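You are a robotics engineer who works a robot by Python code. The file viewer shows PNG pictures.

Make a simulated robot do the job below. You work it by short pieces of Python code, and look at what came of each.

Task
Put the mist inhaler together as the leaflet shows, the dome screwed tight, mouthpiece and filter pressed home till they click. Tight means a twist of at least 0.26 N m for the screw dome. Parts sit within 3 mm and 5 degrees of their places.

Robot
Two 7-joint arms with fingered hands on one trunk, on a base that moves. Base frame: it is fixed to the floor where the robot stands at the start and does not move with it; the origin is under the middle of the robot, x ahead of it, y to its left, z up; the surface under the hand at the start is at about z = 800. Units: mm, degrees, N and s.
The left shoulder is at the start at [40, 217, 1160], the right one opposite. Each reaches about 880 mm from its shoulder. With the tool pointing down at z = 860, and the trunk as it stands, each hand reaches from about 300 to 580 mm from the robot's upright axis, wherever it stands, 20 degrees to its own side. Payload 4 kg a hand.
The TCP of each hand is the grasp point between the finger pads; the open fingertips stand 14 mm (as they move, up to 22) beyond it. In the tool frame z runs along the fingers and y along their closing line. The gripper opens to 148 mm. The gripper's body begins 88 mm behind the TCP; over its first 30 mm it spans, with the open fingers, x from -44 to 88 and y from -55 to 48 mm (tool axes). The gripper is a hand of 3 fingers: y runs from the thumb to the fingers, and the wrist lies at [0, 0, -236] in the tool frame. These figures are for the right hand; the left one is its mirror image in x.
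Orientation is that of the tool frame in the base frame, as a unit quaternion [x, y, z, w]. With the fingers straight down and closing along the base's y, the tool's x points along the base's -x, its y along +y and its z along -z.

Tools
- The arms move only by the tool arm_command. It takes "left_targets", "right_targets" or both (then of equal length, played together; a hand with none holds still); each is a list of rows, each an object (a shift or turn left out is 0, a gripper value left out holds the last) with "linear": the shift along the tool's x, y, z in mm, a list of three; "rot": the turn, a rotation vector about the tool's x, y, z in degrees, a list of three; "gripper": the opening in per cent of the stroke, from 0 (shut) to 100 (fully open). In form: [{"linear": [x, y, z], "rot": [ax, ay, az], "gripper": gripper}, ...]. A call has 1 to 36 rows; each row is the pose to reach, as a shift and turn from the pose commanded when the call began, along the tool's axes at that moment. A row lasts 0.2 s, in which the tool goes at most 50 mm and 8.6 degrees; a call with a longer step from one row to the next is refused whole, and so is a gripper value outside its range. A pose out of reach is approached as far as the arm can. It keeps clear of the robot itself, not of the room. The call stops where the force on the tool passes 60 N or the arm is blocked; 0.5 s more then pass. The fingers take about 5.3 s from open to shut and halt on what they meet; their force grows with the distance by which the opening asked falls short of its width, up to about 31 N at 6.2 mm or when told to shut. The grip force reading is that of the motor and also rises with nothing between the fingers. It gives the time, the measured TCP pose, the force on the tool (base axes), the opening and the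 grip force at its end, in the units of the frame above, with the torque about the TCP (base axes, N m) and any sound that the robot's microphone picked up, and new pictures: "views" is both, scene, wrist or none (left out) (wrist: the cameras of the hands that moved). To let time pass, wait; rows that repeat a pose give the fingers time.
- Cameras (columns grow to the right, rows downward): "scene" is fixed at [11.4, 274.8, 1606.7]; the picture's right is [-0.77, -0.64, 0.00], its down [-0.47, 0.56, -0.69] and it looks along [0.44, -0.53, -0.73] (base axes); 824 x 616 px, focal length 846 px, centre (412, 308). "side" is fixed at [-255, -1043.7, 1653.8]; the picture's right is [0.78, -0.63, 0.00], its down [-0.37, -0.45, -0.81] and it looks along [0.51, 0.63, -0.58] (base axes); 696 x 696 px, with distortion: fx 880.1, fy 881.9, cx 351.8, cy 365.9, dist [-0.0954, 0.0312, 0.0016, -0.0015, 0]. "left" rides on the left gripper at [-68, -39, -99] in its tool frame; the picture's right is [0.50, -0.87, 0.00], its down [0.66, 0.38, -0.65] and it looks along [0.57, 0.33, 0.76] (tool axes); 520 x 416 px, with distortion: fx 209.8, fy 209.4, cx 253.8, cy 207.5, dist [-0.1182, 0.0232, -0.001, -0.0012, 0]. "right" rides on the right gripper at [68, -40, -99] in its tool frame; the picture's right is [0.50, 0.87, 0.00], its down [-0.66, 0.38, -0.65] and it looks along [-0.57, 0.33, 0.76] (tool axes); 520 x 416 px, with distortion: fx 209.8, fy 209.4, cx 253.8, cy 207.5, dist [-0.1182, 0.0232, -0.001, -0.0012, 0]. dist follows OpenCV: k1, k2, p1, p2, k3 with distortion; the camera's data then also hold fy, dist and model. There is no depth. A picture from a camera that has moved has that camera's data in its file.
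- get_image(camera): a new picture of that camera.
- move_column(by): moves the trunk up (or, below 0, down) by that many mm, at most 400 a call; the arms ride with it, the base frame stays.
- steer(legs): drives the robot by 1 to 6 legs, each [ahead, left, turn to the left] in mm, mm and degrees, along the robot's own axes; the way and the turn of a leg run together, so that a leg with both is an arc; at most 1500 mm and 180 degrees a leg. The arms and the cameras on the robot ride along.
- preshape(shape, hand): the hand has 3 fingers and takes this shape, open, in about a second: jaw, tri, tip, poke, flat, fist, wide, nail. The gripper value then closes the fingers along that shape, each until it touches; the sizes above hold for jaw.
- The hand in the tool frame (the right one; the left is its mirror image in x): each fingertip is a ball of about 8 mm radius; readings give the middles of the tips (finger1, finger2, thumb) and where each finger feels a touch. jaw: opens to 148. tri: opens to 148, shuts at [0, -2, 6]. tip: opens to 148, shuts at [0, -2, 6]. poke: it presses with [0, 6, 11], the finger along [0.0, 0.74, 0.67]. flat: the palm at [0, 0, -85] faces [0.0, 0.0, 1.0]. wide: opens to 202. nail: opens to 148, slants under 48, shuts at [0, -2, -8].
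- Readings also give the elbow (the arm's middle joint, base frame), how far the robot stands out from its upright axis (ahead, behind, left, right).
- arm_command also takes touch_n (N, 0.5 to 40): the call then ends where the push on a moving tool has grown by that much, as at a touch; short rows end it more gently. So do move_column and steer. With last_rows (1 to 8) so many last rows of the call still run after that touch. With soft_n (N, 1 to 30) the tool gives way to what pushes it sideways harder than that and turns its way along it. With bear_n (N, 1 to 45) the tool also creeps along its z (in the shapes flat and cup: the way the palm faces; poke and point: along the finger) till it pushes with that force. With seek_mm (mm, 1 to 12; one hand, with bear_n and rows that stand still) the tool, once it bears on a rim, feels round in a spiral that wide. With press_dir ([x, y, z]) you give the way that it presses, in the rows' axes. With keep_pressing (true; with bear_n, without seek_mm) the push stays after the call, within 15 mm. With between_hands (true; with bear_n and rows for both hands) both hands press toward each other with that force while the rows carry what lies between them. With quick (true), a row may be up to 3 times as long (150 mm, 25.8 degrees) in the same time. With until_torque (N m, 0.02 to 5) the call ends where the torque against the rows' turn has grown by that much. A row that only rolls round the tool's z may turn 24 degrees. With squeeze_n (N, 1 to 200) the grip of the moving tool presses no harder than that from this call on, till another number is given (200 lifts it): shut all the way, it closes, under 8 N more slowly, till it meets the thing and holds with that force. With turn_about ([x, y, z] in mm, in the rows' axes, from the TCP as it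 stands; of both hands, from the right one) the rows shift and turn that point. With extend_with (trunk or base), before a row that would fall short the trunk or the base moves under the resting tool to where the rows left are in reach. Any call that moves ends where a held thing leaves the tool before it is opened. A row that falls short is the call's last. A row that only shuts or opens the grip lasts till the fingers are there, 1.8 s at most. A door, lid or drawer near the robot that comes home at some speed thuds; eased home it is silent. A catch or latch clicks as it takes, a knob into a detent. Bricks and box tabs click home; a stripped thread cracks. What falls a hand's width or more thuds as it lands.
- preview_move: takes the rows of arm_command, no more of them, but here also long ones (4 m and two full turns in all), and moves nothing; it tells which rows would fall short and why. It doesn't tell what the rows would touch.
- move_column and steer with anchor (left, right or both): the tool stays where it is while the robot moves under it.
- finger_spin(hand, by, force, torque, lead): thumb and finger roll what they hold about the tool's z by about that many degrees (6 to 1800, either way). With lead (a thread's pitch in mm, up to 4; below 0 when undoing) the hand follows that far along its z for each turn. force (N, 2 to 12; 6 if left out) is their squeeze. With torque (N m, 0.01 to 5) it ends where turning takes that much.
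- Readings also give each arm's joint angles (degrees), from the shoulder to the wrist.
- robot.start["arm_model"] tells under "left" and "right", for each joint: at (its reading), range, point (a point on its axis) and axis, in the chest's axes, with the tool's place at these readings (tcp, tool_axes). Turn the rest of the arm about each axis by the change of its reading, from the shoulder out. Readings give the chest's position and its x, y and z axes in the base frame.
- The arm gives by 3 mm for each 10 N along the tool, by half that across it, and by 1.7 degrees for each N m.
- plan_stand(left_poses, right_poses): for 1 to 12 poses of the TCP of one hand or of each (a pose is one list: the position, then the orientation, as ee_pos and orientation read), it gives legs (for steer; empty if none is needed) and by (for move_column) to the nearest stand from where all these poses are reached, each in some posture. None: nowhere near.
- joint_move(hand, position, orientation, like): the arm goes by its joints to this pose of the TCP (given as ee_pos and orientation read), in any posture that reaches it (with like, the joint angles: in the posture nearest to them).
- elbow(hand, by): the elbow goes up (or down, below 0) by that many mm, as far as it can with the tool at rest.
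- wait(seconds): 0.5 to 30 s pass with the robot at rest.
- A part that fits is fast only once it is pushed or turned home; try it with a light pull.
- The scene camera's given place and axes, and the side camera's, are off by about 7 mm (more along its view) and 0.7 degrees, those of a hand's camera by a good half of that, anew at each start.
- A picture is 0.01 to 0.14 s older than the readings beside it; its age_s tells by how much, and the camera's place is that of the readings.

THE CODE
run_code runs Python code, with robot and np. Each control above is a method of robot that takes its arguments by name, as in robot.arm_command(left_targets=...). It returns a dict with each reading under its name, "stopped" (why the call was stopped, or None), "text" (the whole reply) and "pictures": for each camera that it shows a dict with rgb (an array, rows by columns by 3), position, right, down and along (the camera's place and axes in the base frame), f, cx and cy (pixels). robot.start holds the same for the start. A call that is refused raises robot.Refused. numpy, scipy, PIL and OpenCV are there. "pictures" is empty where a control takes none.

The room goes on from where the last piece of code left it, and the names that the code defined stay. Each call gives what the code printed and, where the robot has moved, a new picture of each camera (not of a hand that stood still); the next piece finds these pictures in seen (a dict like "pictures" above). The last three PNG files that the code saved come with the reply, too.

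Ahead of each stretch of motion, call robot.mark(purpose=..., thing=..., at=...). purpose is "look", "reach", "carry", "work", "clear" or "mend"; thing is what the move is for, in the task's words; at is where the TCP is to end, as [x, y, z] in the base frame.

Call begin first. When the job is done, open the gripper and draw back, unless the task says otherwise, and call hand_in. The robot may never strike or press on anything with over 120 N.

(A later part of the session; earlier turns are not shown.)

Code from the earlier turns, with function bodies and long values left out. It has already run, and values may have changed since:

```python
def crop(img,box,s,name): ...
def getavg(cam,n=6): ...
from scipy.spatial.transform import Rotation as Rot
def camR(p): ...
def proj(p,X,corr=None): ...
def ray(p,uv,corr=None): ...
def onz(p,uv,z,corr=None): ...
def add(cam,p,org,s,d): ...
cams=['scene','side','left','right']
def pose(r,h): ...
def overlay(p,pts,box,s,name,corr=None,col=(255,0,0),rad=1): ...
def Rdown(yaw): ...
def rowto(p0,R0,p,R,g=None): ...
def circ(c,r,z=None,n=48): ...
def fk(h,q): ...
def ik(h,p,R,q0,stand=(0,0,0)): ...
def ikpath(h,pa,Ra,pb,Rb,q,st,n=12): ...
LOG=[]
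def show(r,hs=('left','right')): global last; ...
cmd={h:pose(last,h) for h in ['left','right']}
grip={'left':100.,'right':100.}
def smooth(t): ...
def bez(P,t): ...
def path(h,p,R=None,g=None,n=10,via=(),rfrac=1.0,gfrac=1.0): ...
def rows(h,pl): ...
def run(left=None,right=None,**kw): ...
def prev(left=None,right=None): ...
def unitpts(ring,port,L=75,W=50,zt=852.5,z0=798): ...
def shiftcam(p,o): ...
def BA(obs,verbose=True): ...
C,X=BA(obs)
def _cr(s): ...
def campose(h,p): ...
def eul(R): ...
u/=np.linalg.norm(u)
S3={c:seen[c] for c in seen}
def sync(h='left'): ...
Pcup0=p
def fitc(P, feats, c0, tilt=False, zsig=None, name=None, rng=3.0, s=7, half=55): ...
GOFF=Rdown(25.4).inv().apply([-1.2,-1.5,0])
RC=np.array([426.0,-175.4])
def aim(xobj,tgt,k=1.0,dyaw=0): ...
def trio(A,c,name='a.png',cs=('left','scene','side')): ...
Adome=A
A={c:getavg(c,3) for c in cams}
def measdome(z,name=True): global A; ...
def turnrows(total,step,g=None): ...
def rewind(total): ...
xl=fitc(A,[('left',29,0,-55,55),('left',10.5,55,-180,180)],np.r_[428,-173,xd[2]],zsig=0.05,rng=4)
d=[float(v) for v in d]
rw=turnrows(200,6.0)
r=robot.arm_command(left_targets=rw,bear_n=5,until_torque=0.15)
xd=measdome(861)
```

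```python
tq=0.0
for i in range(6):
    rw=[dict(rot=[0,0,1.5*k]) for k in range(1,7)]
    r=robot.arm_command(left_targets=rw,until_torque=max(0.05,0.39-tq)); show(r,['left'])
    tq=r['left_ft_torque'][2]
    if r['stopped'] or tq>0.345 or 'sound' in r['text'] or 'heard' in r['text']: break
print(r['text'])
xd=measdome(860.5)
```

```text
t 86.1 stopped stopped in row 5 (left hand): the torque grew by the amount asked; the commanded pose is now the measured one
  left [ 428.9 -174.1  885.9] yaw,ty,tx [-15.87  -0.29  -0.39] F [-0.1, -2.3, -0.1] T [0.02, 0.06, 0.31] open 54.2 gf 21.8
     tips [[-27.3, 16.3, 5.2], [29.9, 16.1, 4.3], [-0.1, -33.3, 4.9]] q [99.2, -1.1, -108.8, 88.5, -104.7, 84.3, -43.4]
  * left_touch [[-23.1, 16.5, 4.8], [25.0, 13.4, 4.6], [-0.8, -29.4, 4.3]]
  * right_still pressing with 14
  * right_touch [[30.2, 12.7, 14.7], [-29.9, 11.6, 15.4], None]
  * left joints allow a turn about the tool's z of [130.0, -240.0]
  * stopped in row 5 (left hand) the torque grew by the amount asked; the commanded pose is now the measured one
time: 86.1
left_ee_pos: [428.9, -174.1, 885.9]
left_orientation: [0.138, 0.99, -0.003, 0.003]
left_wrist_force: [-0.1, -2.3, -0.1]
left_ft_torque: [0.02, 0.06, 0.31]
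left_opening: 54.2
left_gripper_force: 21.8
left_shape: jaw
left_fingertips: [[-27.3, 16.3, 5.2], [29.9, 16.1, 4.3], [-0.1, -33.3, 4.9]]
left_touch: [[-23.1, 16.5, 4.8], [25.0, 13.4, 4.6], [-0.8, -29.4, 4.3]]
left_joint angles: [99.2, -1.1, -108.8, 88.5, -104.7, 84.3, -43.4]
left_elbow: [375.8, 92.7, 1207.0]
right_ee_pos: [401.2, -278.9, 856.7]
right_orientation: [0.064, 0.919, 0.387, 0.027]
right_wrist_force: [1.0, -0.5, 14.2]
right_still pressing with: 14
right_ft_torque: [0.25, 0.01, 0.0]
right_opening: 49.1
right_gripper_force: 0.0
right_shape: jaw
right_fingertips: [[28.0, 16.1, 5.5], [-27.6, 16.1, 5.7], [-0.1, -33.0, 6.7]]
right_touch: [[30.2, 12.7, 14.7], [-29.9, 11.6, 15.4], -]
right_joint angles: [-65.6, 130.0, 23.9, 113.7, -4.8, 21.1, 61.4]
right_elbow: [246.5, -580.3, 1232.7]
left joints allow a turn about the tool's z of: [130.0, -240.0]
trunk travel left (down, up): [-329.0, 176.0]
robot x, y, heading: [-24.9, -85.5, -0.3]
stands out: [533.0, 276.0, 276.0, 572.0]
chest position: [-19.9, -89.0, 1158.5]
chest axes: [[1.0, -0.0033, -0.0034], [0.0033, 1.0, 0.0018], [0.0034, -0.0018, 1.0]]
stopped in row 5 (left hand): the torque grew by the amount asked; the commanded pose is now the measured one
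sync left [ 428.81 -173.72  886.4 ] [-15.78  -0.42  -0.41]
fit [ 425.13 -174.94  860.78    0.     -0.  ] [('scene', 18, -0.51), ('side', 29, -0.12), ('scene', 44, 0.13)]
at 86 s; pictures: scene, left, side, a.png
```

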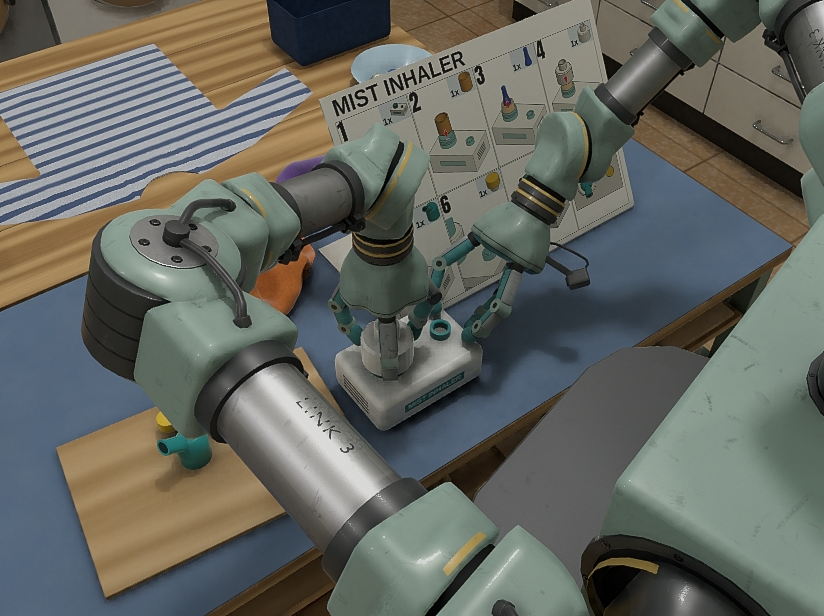

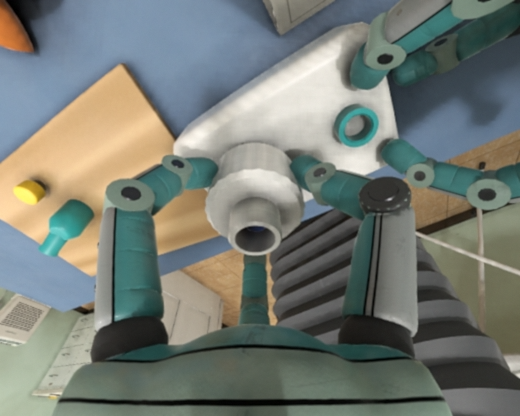

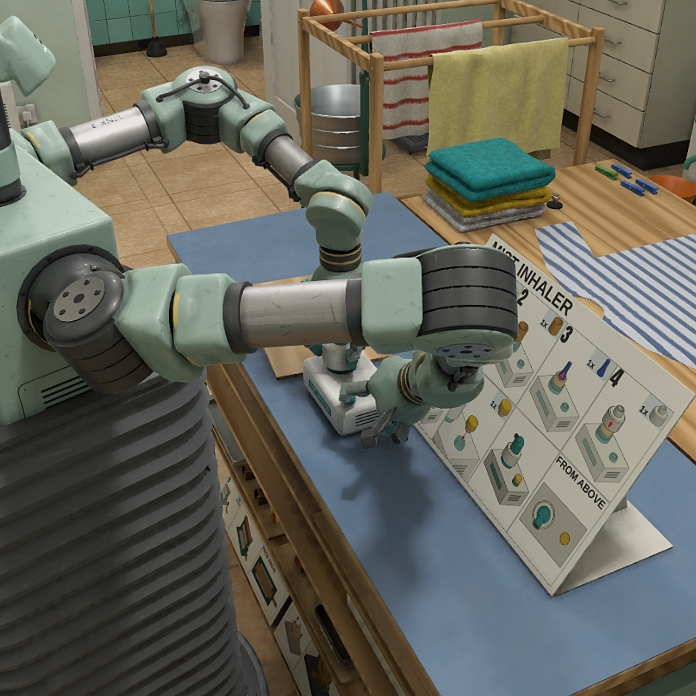

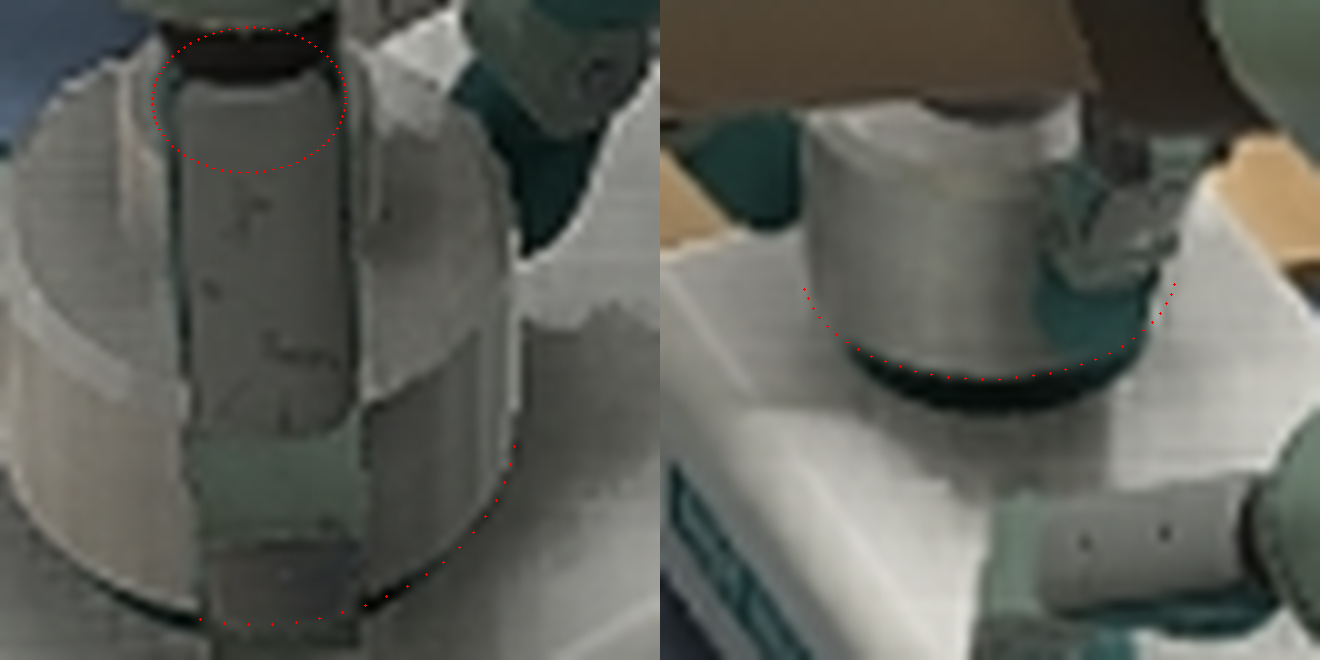

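```python
r=robot.wait(seconds=0.5); print([ (k,r[k]) for k in r if 'torque' in k or 'mean' in k])
print([robot.get_image(camera='left').get('left_ft_torque') for i in range(8)])
print([x['left_ft_torque'][2] for x in LOG[:22]])
```

```text
[('left_mean force', [-0.21, -1.45, 0.14]), ('left_ft_torque', [0.04, 0.06, 0.36]), ('right_mean force', [0.57, -0.43, 13.79]), ('right_ft_torque', [0.23, -0.02, 0.01])]
[None, None, None, None, None, None, None, None]
[-0.02, -0.03, 0.0, -0.01, 0.0, 0.0, 0.01, 0.01, -0.01, 0.01, -0.02, -0.02, -0.04, -0.01, -0.03, -0.01, 0.0, 0.01, -0.04, 0.01, -0.02, 0.01]
at 87 s; pictures: scene, side
```

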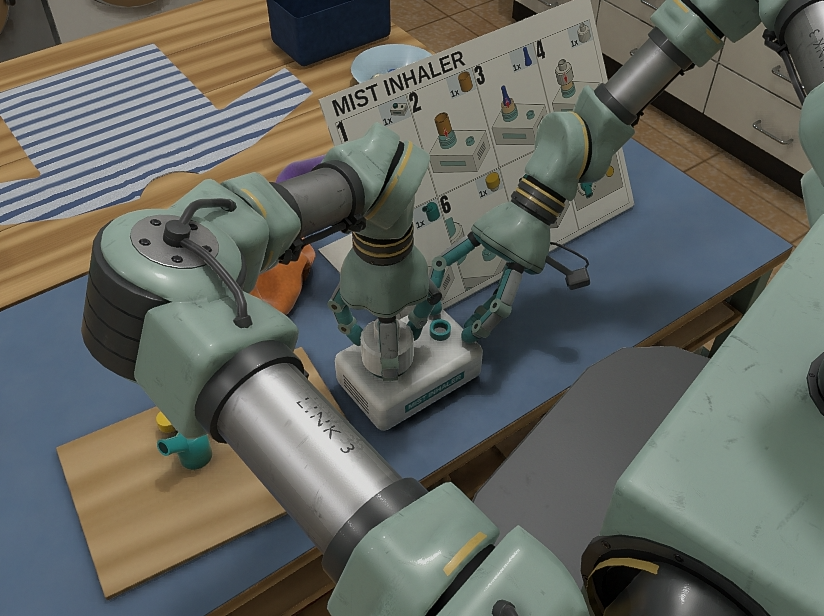

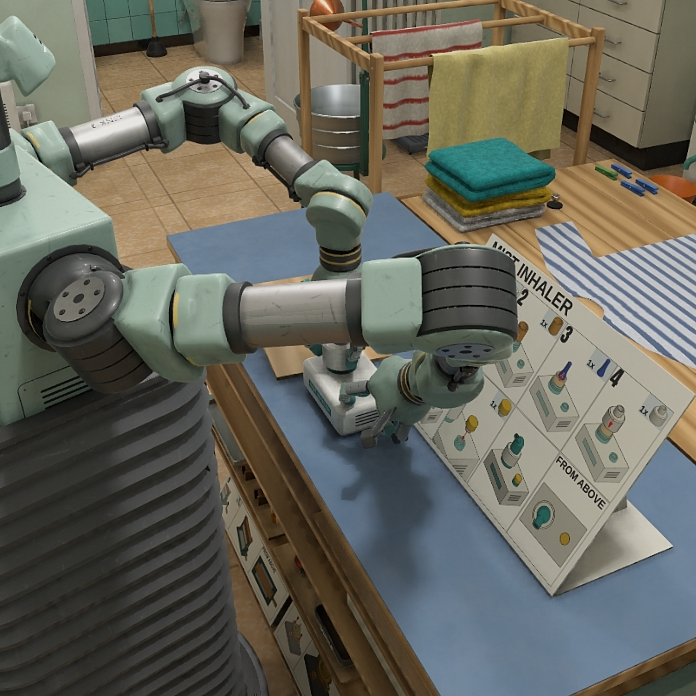

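```python
st=(-24,-87,-0.2)
pR,RR=pose(last,'right'); qR=np.array(last['right_joint angles'])
def segdist(a,b,c,d):
    t=np.linspace(0,1,40)[:,None]; P1=a+(b-a)*t; P2=c+(d-c)*np.linspace(0,1,200)[:,None]
    return np.linalg.norm(P1[:,None]-P2[None],axis=2).min()
for tgt,tilt in [([370,-400,950],35),([370,-400,1000],25),([375,-410,1040],10),([380,-420,1060],0),([370,-400,1040],30),([340,-420,1020],15)]:
    Rr=Rot.from_euler('z',-4,degrees=True)*Rot.from_euler('x',tilt,degrees=True)*Rdown(0)
    q,e,el=ikpath('right',pR,RR,np.array(tgt,float),Rr,qR,st)
    pts=fk('right',q)[2]+robot.start['chest position']+[st[0],st[1],0]; pts=np.vstack([pts,tgt])
    print(tgt,tilt,q.round(),round(e,1),[[round(segdist(pts[i],pts[i+1],A['side']['position'],np.array(w))) for i in range(2,7)] for w in ([426,-175,950],[408,-248,870])])
crop(Adome['left']['rgb'],(330,0,510,130),7,'a.png')
crop(S3['left']['rgb'],(185,25,335,145),8,'b.png')
crop(Pcup0['rgb'],(185,25,335,145),8,'c.png')
```

```text
[370, -400, 950] 35 [-34. 132.  -4. 112. -19.  45.  59.] 0.0 [[61, 93, 121, 157, 144], [123, 138, 146, 137, 71]]
[370, -400, 1000] 25 [-26. 144.  -8. 115. -19.  46.  64.] 0.0 [[126, 152, 150, 142, 115], [187, 204, 189, 160, 71]]
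[375, -410, 1040] 10 [-21. 147.   1. 115. -44.  54.  90.] 0.0 [[148, 180, 181, 156, 109], [207, 236, 235, 200, 92]]
[380, -420, 1060] 0 [-21. 147.   9. 114. -60.  64. 101.] 0.0 [[150, 185, 197, 171, 115], [209, 241, 254, 224, 108]]
[370, -400, 1040] 30 [-21. 141.  -7. 112. -21.  56.  62.] 0.0 [[121, 140, 148, 156, 102], [180, 193, 195, 179, 85]]
[340, -420, 1020] 15 [-18. 147. -10. 121. -33.  46.  78.] 0.0 [[151, 163, 147, 123, 97], [209, 219, 191, 156, 59]]
at 87 s; pictures: a.png, b.png, c.png
```

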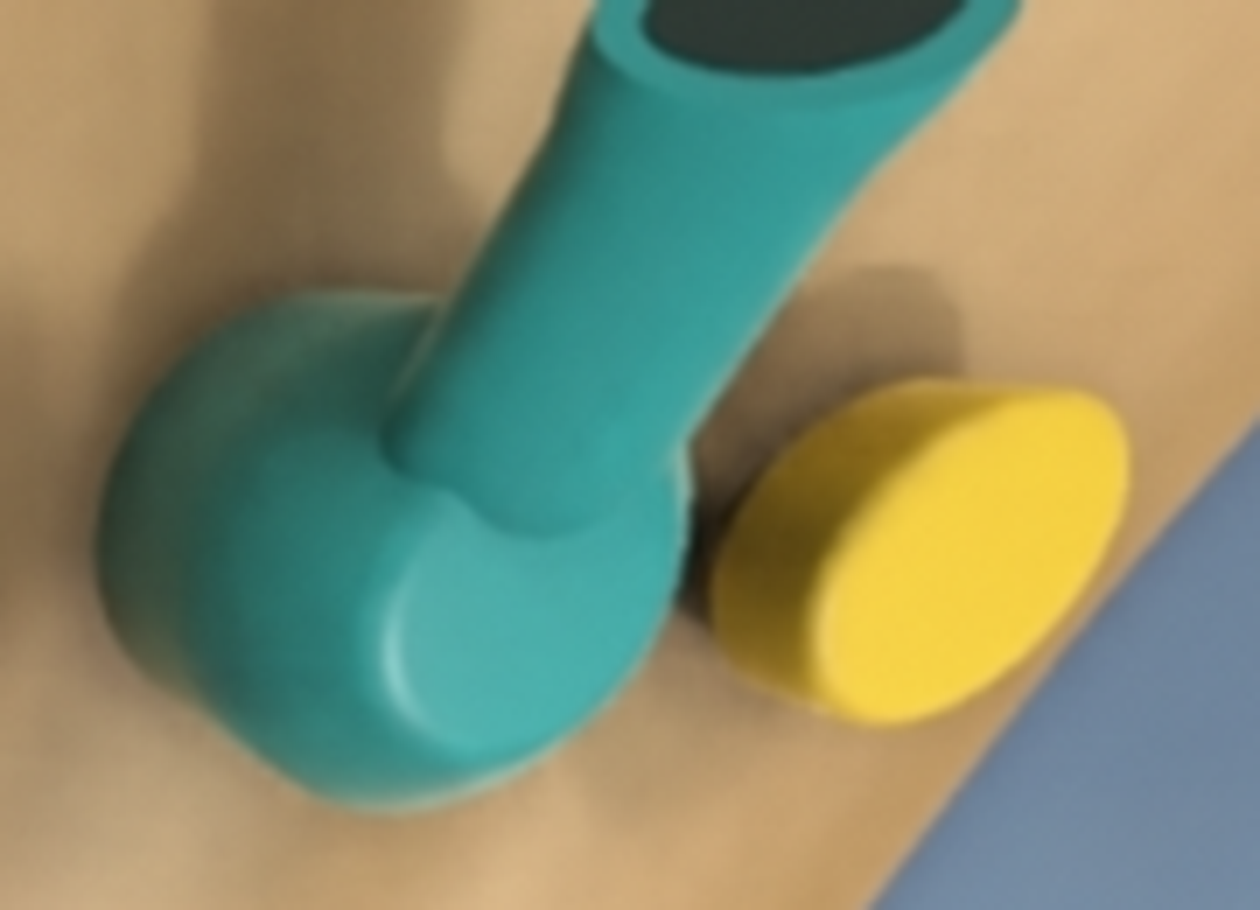

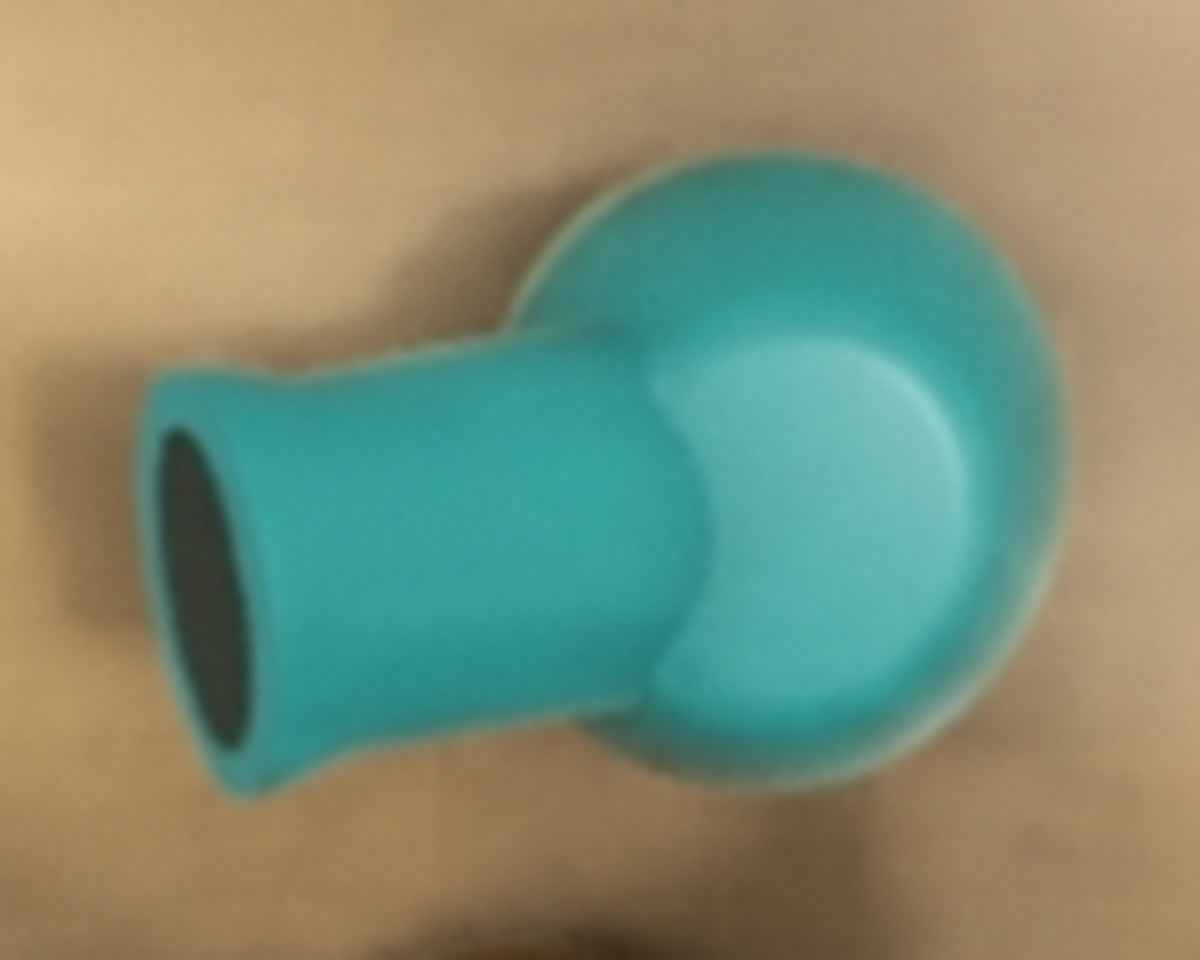

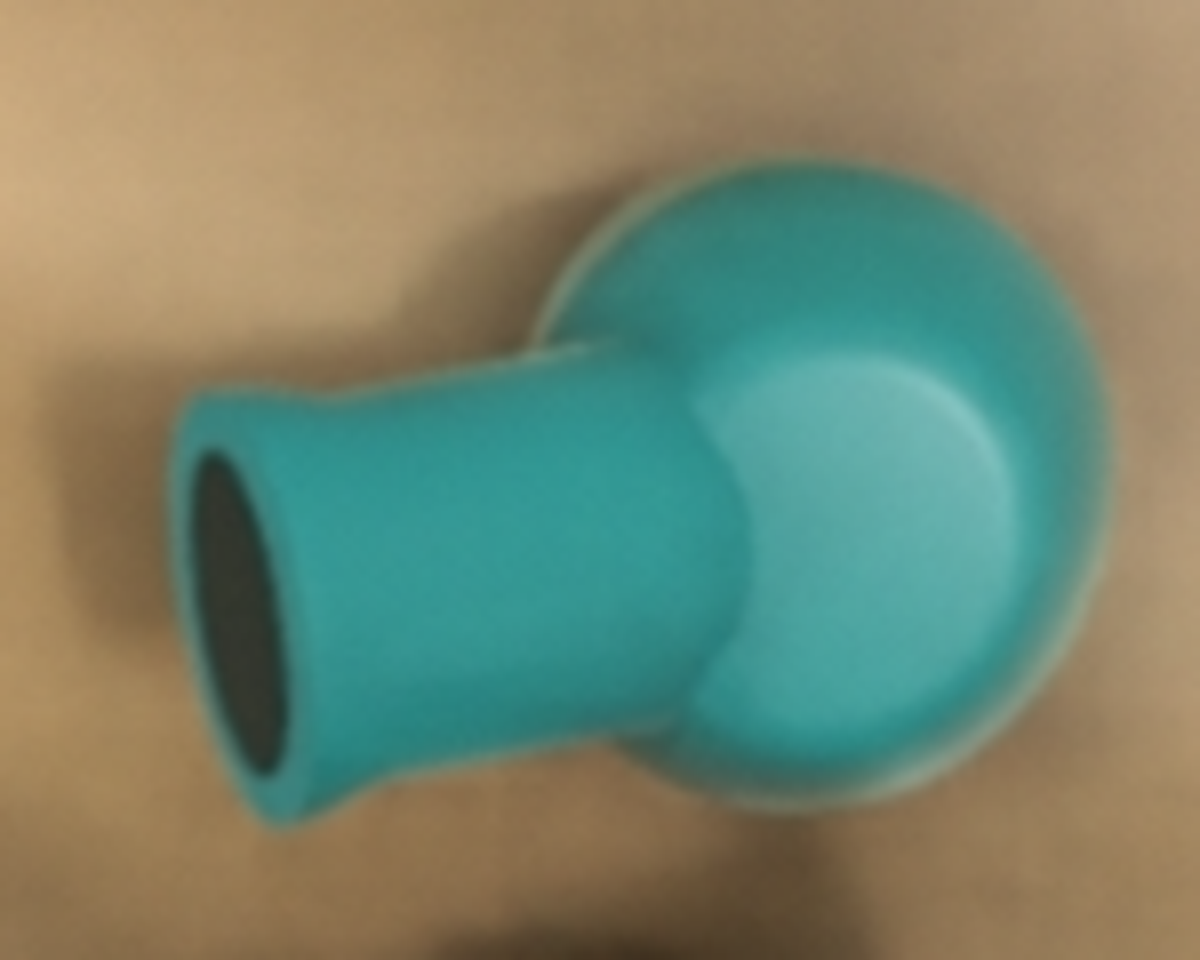

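```python
for P_,a,b in ((S3['left'],(206,589),(790,525)),(Pcup0,(240,612),(832,542))):
    s_=onz(P_,[np.array([185,25])+np.array(a)/8],853.2,C['left'])[0]; t_=onz(P_,[np.array([185,25])+np.array(b)/8],843.6,C['left'])[0]
    print(s_,t_,np.degrees(np.arctan2(*(s_-t_)[[1,0]])),np.linalg.norm((s_-t_)[:2]))
sync('right'); sync('left')
p0,R0=cmd['right']; Rr=Rot.from_euler('z',-4,degrees=True)*Rot.from_euler('x',32,degrees=True)*Rdown(0)
pt=np.array([378,-398,1010.])
pr=path('right',pt,Rr,None,14,via=[p0+[0,-4,50]])
pl0,Rl0=cmd['left']
pl=path('left',pl0,Rot.from_euler('z',2.0,degrees=True)*Rl0,None,14,rfrac=0.15)
if prev(pl,pr):
    robot.mark(purpose='clear',thing='inhaler base unit',at=list(pt))
    r=run(pl,pr)
```

```text
[529.45  61.8  853.2 ] [527.94  30.79 843.6 ] 87.21873480569528 31.0490406316783
[530.03  62.28 853.2 ] [528.63  31.2  843.6 ] 87.41333691088789 31.10867117419128
sync right [ 401.95 -278.35  857.22] [-5.66 -5.7  45.34]
sync left [ 428.78 -173.73  886.46] [-15.69  -0.39  -0.37]
every row is in reach
left fingertips at the last pose, as now bent (base frame): [[459.0, -164.0, 881.0], [403.0, -151.0, 880.0], [420.0, -206.0, 881.0]]
right fingertips at the last pose, as now bent (base frame): [[351.0, -378.0, 1008.0], [407.0, -382.0, 1008.0], [376.0, -422.0, 983.0]]
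t 89.9 stopped None
  left [ 428.4 -174.1  886.1] yaw,ty,tx [-13.9   -0.31  -0.27] F [-0.6, -1.1, -0.3] T [0.02, -0.03, 0.29] open 53.9 gf 22.0
     tips [[-28.7, 15.4, 4.9], [28.9, 16.9, 4.7], [-0.1, -33.3, 4.9]] q [99.2, -0.8, -108.6, 89.0, -104.9, 84.3, -41.1]
  right [ 378.1 -397.7 1005.7] yaw,ty,tx [-3.56 -1.72 31.52] F [-0.6, 0.2, 0.7] T [0.02, 0.02, 0.0] open 48.6 gf 0.1
     tips [[28.0, 16.1, 5.5], [-27.6, 16.1, 5.7], [-0.1, -33.0, 6.7]] q [-24.6, 135.6, -3.0, 112.6, -25.2, 52.0, 67.4]
  * left_touch [[-24.0, 15.4, 5.1], [24.9, 16.2, 4.8], [-0.1, -28.7, 4.7]]
  * left joints allow a turn about the tool's z of [130.0, -240.0]
  * right joints allow a turn about the tool's z of [120.0, -270.0]
at 90 s; pictures: scene, right, side
```

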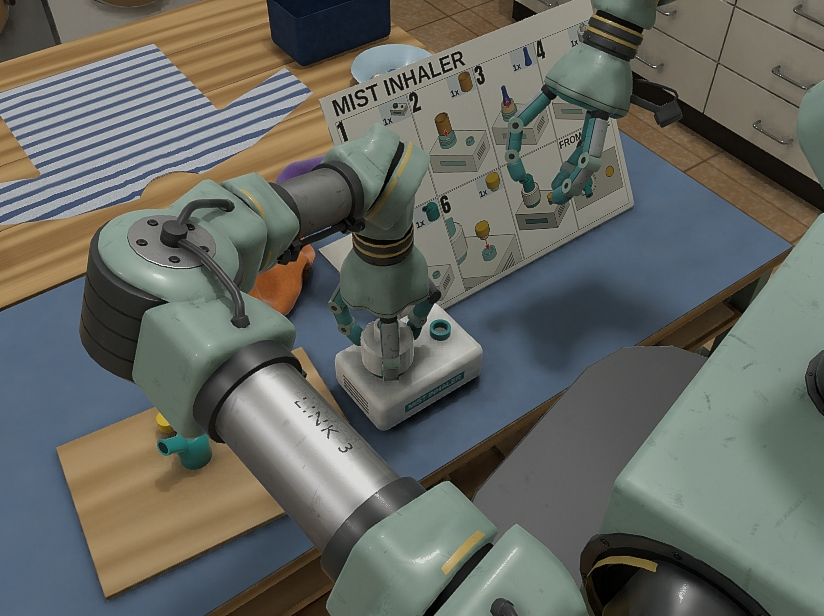

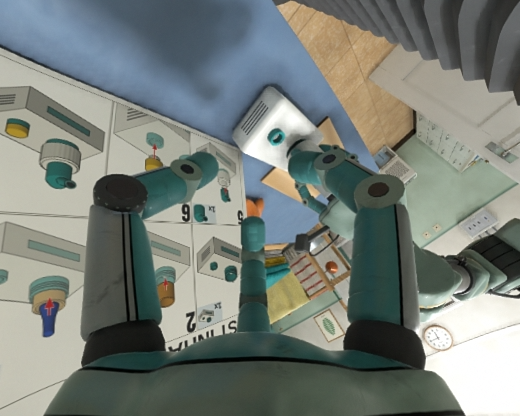

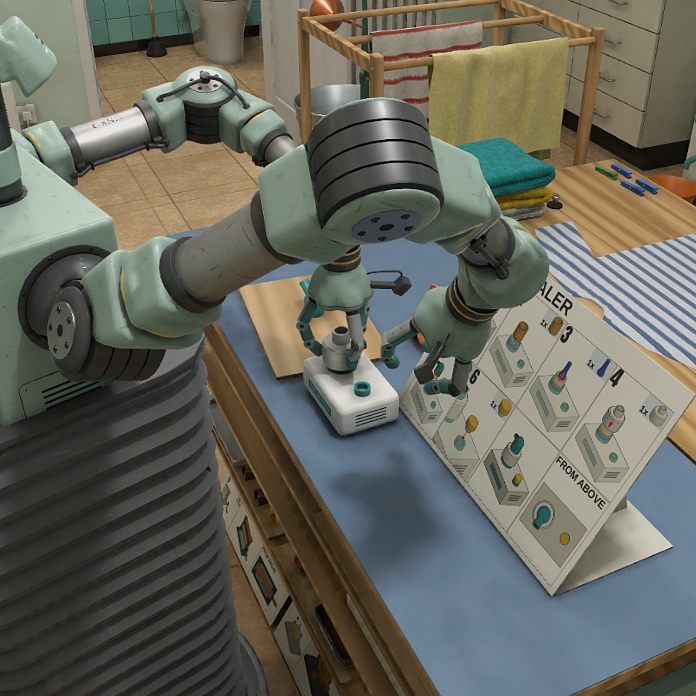

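```python
sync(); p0,R0=cmd['left']
robot.mark(purpose='mend',thing='inhaler base unit',at=list(p0+u*17))
r=run(path('left',p0+u*17,Rot.from_euler('z',2.0,degrees=True)*R0,None,8),touch_n=16)
A={c:getavg(c,3) for c in cams}; sync()
sh=(cmd['left'][0]-p0)*[1,1,0]
xp=fitc(A,[('scene',12,-10,-80,80),('scene',12,0,100,260),('side',12,-10,-80,80),('side',12,0,100,260)],X['port2']+sh*0.85-[0,0,1],name='a.png')
print(xp[:3]-X['port'], xp[:3]-X['port2'])
```

```text
sync left [ 427.88 -174.16  885.85] [-13.8   -0.35  -0.53]
t 92.1 stopped None
  left [ 427.6 -186.   885.4] yaw,ty,tx [-12.06  -0.7    0.04] F [2.4, 8.8, 2.3] T [0.19, -0.11, -0.05] open 53.4 gf 22.0
     tips [[-30.3, 18.8, 5.8], [26.7, 23.3, 4.6], [0.3, -28.9, 4.3]] q [99.1, -3.4, -108.6, 86.9, -105.0, 85.1, -39.3]
  * left_touch [[-26.3, 17.8, 5.1], [23.3, 19.9, 4.7], [-0.8, -23.7, 4.3]]
  * left joints allow a turn about the tool's z of [130.0, -240.0]
sync left [ 426.55 -187.68  885.2 ] [-12.13  -0.66  -0.03]
fit [ 404.82 -255.59  860.67   -0.     -0.  ] [('scene', 32, 0.18), ('scene', 32, 0.31), ('side', 32, 0.22), ('side', 25, 0.07)]
[36.32 25.25 -0.57] [-2.92 -7.78 -1.59]
at 92 s; pictures: scene, left, side, a.png
```

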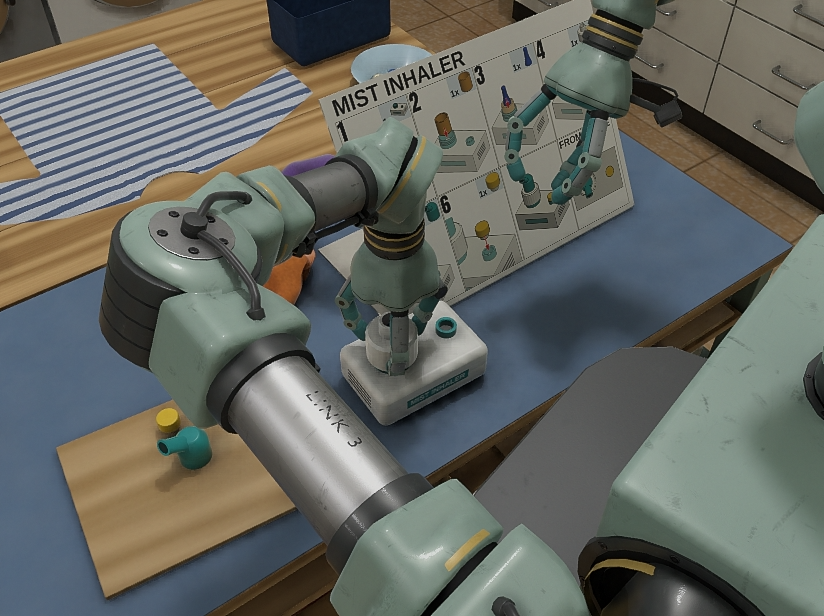

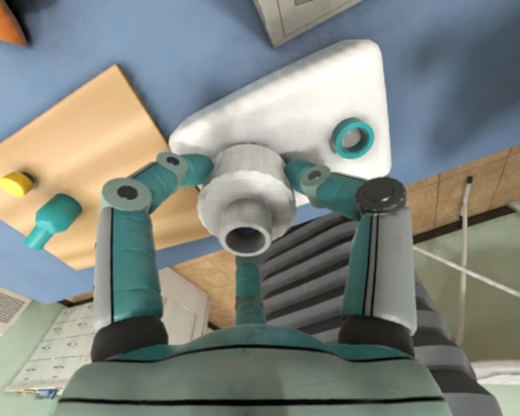

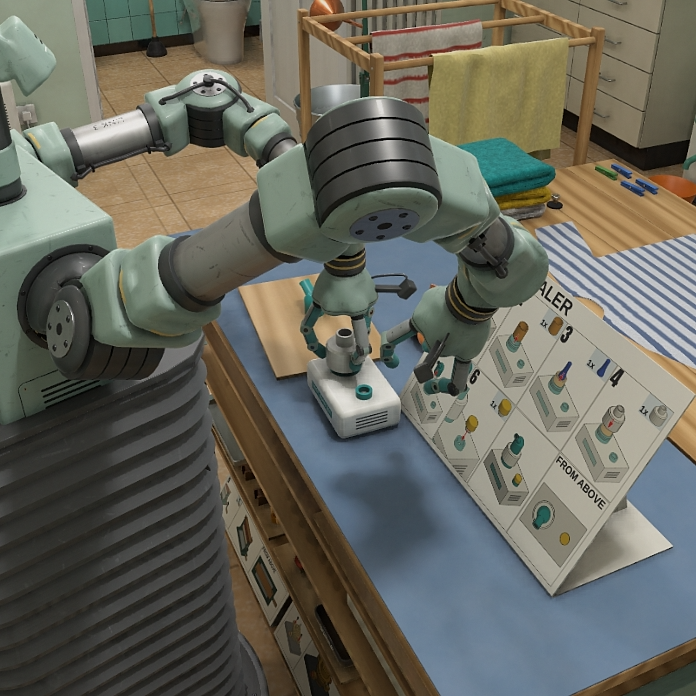

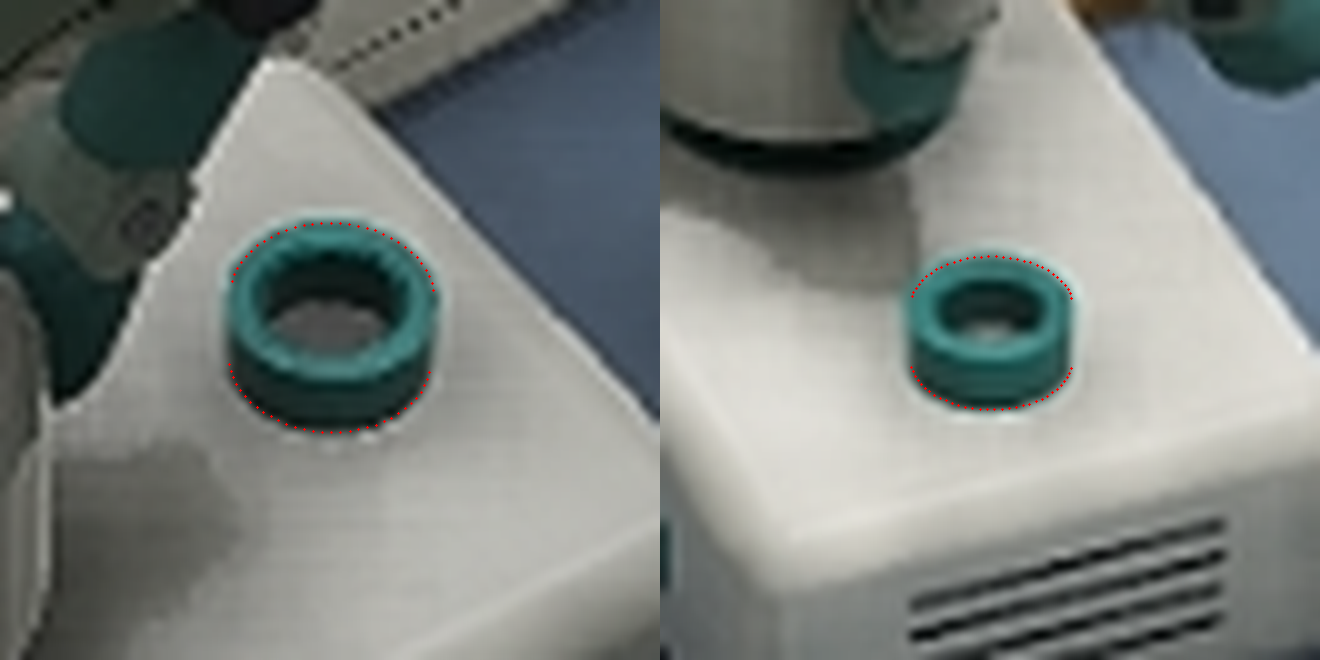

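```python
p0,R0=cmd['left']; p1=p0-u*8
robot.mark(purpose='clear',thing='screw dome',at=list(p1))
r=run([(p0-u*4,R0,45),(p1,R0,45),(p1,R0,45)],squeeze_n=200)
sync(); p0,R0=cmd['left']
Rt=Rdown(5); pt=np.array([529.3,32.8,866])
n=15
pl=path('left',pt,Rt,None,n,via=[p0+[0,0,80],p0+[0,0,95],pt+[0,0,85],pt+[0,0,45]])
gs=np.interp(range(n),[0,5,10],[45,45,34])
pl=[(p,R,g) for (p,R,_),g in zip(pl,gs)]
print(np.array([np.r_[p,eul(R)[0],g] for p,R,g in pl]).round())
robot.mark(purpose='reach',thing='mouthpiece',at=list(pt-[0,0,37]))
if prev(pl): r=run(pl)
A={c:getavg(c,4) for c in cams}; sync(); Aunit=A
xp=fitc(A,[('scene',12.2,-10,-80,80),('scene',12.2,0,100,260),('side',12.2,-10,-80,80),('side',12.2,0,100,260)],xp[:3])
xd=fitc(A,[('scene',29,0,-80,80),('side',29,0,-80,80),('scene',10.3,55,-180,180),('side',10.3,55,-180,180)],np.r_[RC+[-2,-8],860.8],name='a.png',tilt=True)
crop(A['left']['rgb'],(170,80,340,250),6,'b.png')
```

```text
t 93.1 stopped None
  left [ 425.2 -181.6  886.1] yaw,ty,tx [-12.4   -0.52  -0.52] F [0.8, -0.5, 0.3] T [0.03, -0.02, 0.0] open 65.4 gf 0.1
     tips [[-35.7, 20.2, 6.0], [33.2, 22.8, 5.5], [-0.4, -39.5, 4.5]] q [98.9, -2.2, -108.5, 87.9, -105.0, 84.4, -39.3]
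  * left joints allow a turn about the tool's z of [130.0, -240.0]
sync left [ 426.02 -184.31  884.73] [-12.46  -0.53  -0.47]
[[ 426. -184.  890.  -12.   45.]
 [ 426. -184.  903.  -12.   45.]
 [ 427. -182.  920.  -11.   45.]
 [ 430. -175.  936.   -9.   45.]
 [ 438. -160.  949.   -8.   45.]
 [ 451. -133.  955.   -6.   45.]
 [ 468.  -96.  954.   -5.   43.]
 [ 487.  -56.  947.   -3.   41.]
 [ 505.  -19.  934.   -1.   38.]
 [ 518.    8.  919.    0.   36.]
 [ 525.   24.  903.    2.   34.]
 [ 528.   31.  889.    3.   34.]
 [ 529.   33.  877.    4.   34.]
 [ 529.   33.  869.    5.   34.]
 [ 529.   33.  866.    5.   34.]]
every row is in reach
left fingertips at the last pose, as now bent (base frame): [[563.0, 59.0, 861.0], [493.0, 55.0, 861.0], [532.0, -4.0, 862.0]]
t 96.5 stopped None
  left [529.9  37.3 866.8] yaw,ty,tx [5.16 0.01 0.11] F [0.4, 0.6, -0.5] T [0.02, 0.04, 0.0] open 49.8 gf 0.1
     tips [[-28.5, 16.4, 6.1], [28.5, 16.8, 6.1], [0.1, -32.9, 5.7]] q [98.2, 23.0, -114.1, 84.6, -104.1, 83.0, -50.3]
  * left joints allow a turn about the tool's z of [120.0, -250.0]
sync left [529.87  35.45 867.06] [5.2  0.02 0.06]
fit [ 404.77 -255.55  860.71   -0.     -0.  ] [('scene', 32, 0.05), ('scene', 32, 0.14), ('side', 32, 0.12), ('side', 23, -0.05)]
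fit [ 426.79 -183.84  860.51   -0.02   -0.29] [('scene', 30, -0.05), ('side', 28, -0.21), ('scene', 72, -0.07), ('side', 72, -0.14)]
at 97 s; pictures: scene, left, side, a.png, b.png
```

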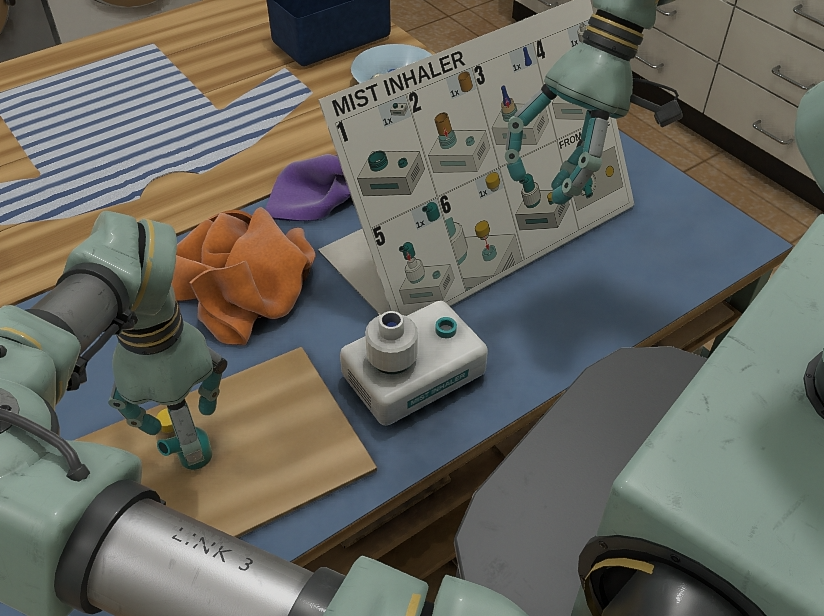

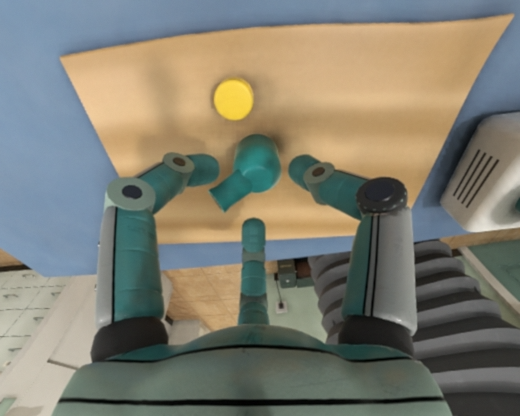

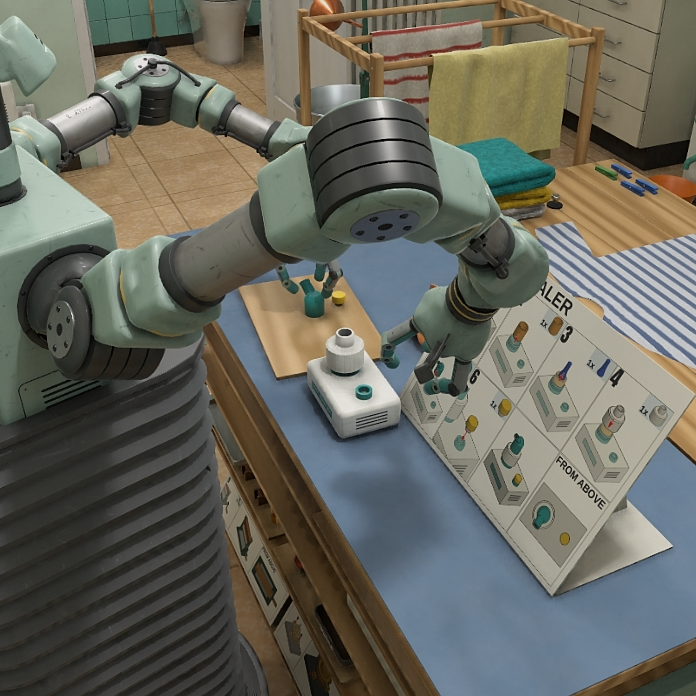

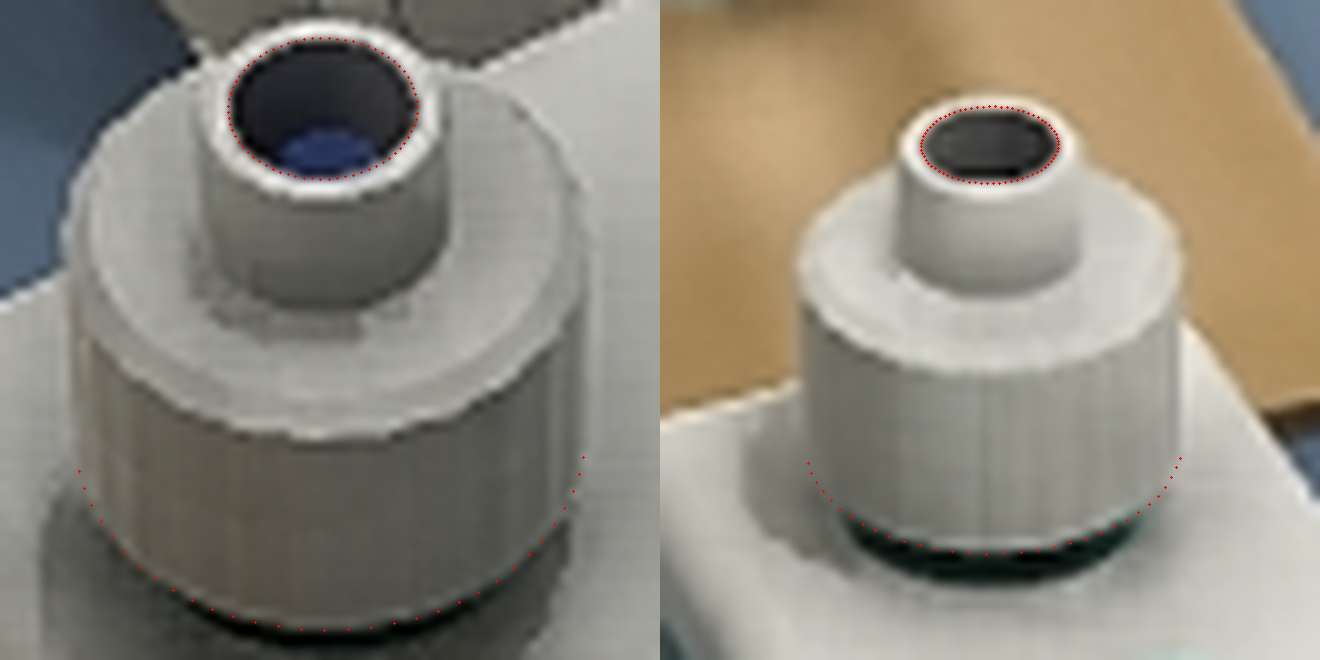

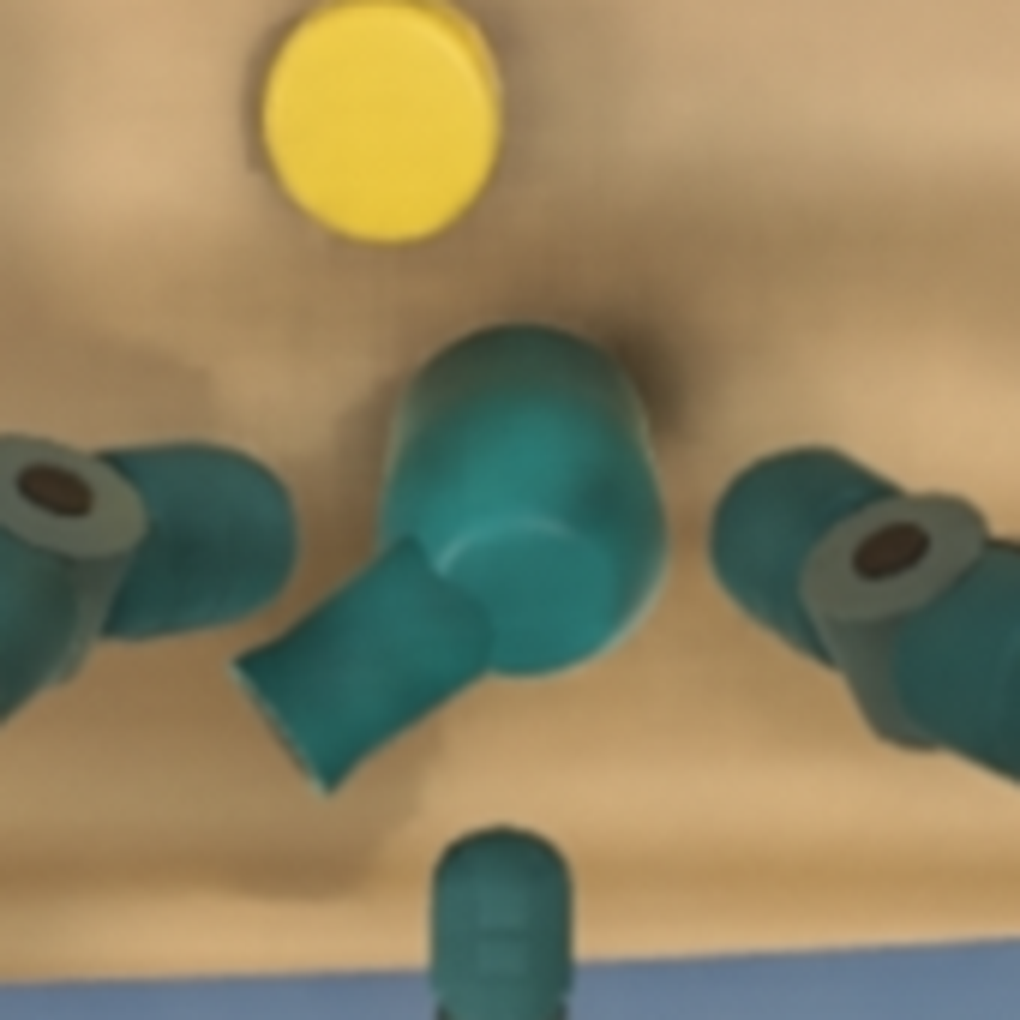

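```python
Am0=A
xm=fitc(A,[('left',17.5,0,-70,70)],[528.5,31.3,803],zsig=0.02,rng=4)
print('grip axis',cmd['left'][0]+cmd['left'][1].apply(GOFF))
xf=fitc(A,[('left',12.5,0,-180,180)],[579,26,823.5],zsig=0.02,rng=4)
pt=np.r_[xm[:2],829]-Rt.apply(GOFF)
r=run(path('left',pt,Rt,30,6,via=[pt+[0,0,22]]))
A={c:getavg(c,2) for c in ['left','side']}; sync()
xm=fitc(A,[('left',17.5,0,-70,70)],xm[:3],zsig=0.02,rng=4,name='a.png',half=80)
print('grip axis',cmd['left'][0]+cmd['left'][1].apply(GOFF)); Am1=A
```

```text
fit [528.04  31.66 803.    -0.    -0.  ] [('left', 26, -0.0)]
grip axis [528.23  34.46 867.06]
fit [577.68  25.73 823.5   -0.    -0.  ] [('left', 68, -0.23)]
t 98.2 stopped None
  left [528.1  34.  828.7] yaw,ty,tx [5.16 0.01 0.11] F [0.2, -0.2, 0.6] T [-0.05, 0.02, 0.0] open 44.1 gf 0.1
     tips [[-26.1, 14.9, 6.4], [25.8, 14.8, 6.0], [0.7, -29.6, 5.4]] q [94.0, 22.0, -114.7, 83.1, -106.0, 79.8, -48.5]
  * left joints allow a turn about the tool's z of [120.0, -250.0]
sync left [528.45  31.39 828.62] [ 5.13 -0.    0.03]
fit [527.63  30.97 803.    -0.    -0.  ] [('left', 25, 0.02)]
grip axis [526.81  30.4  828.62]
at 98 s; pictures: scene, left, side, a.png
```

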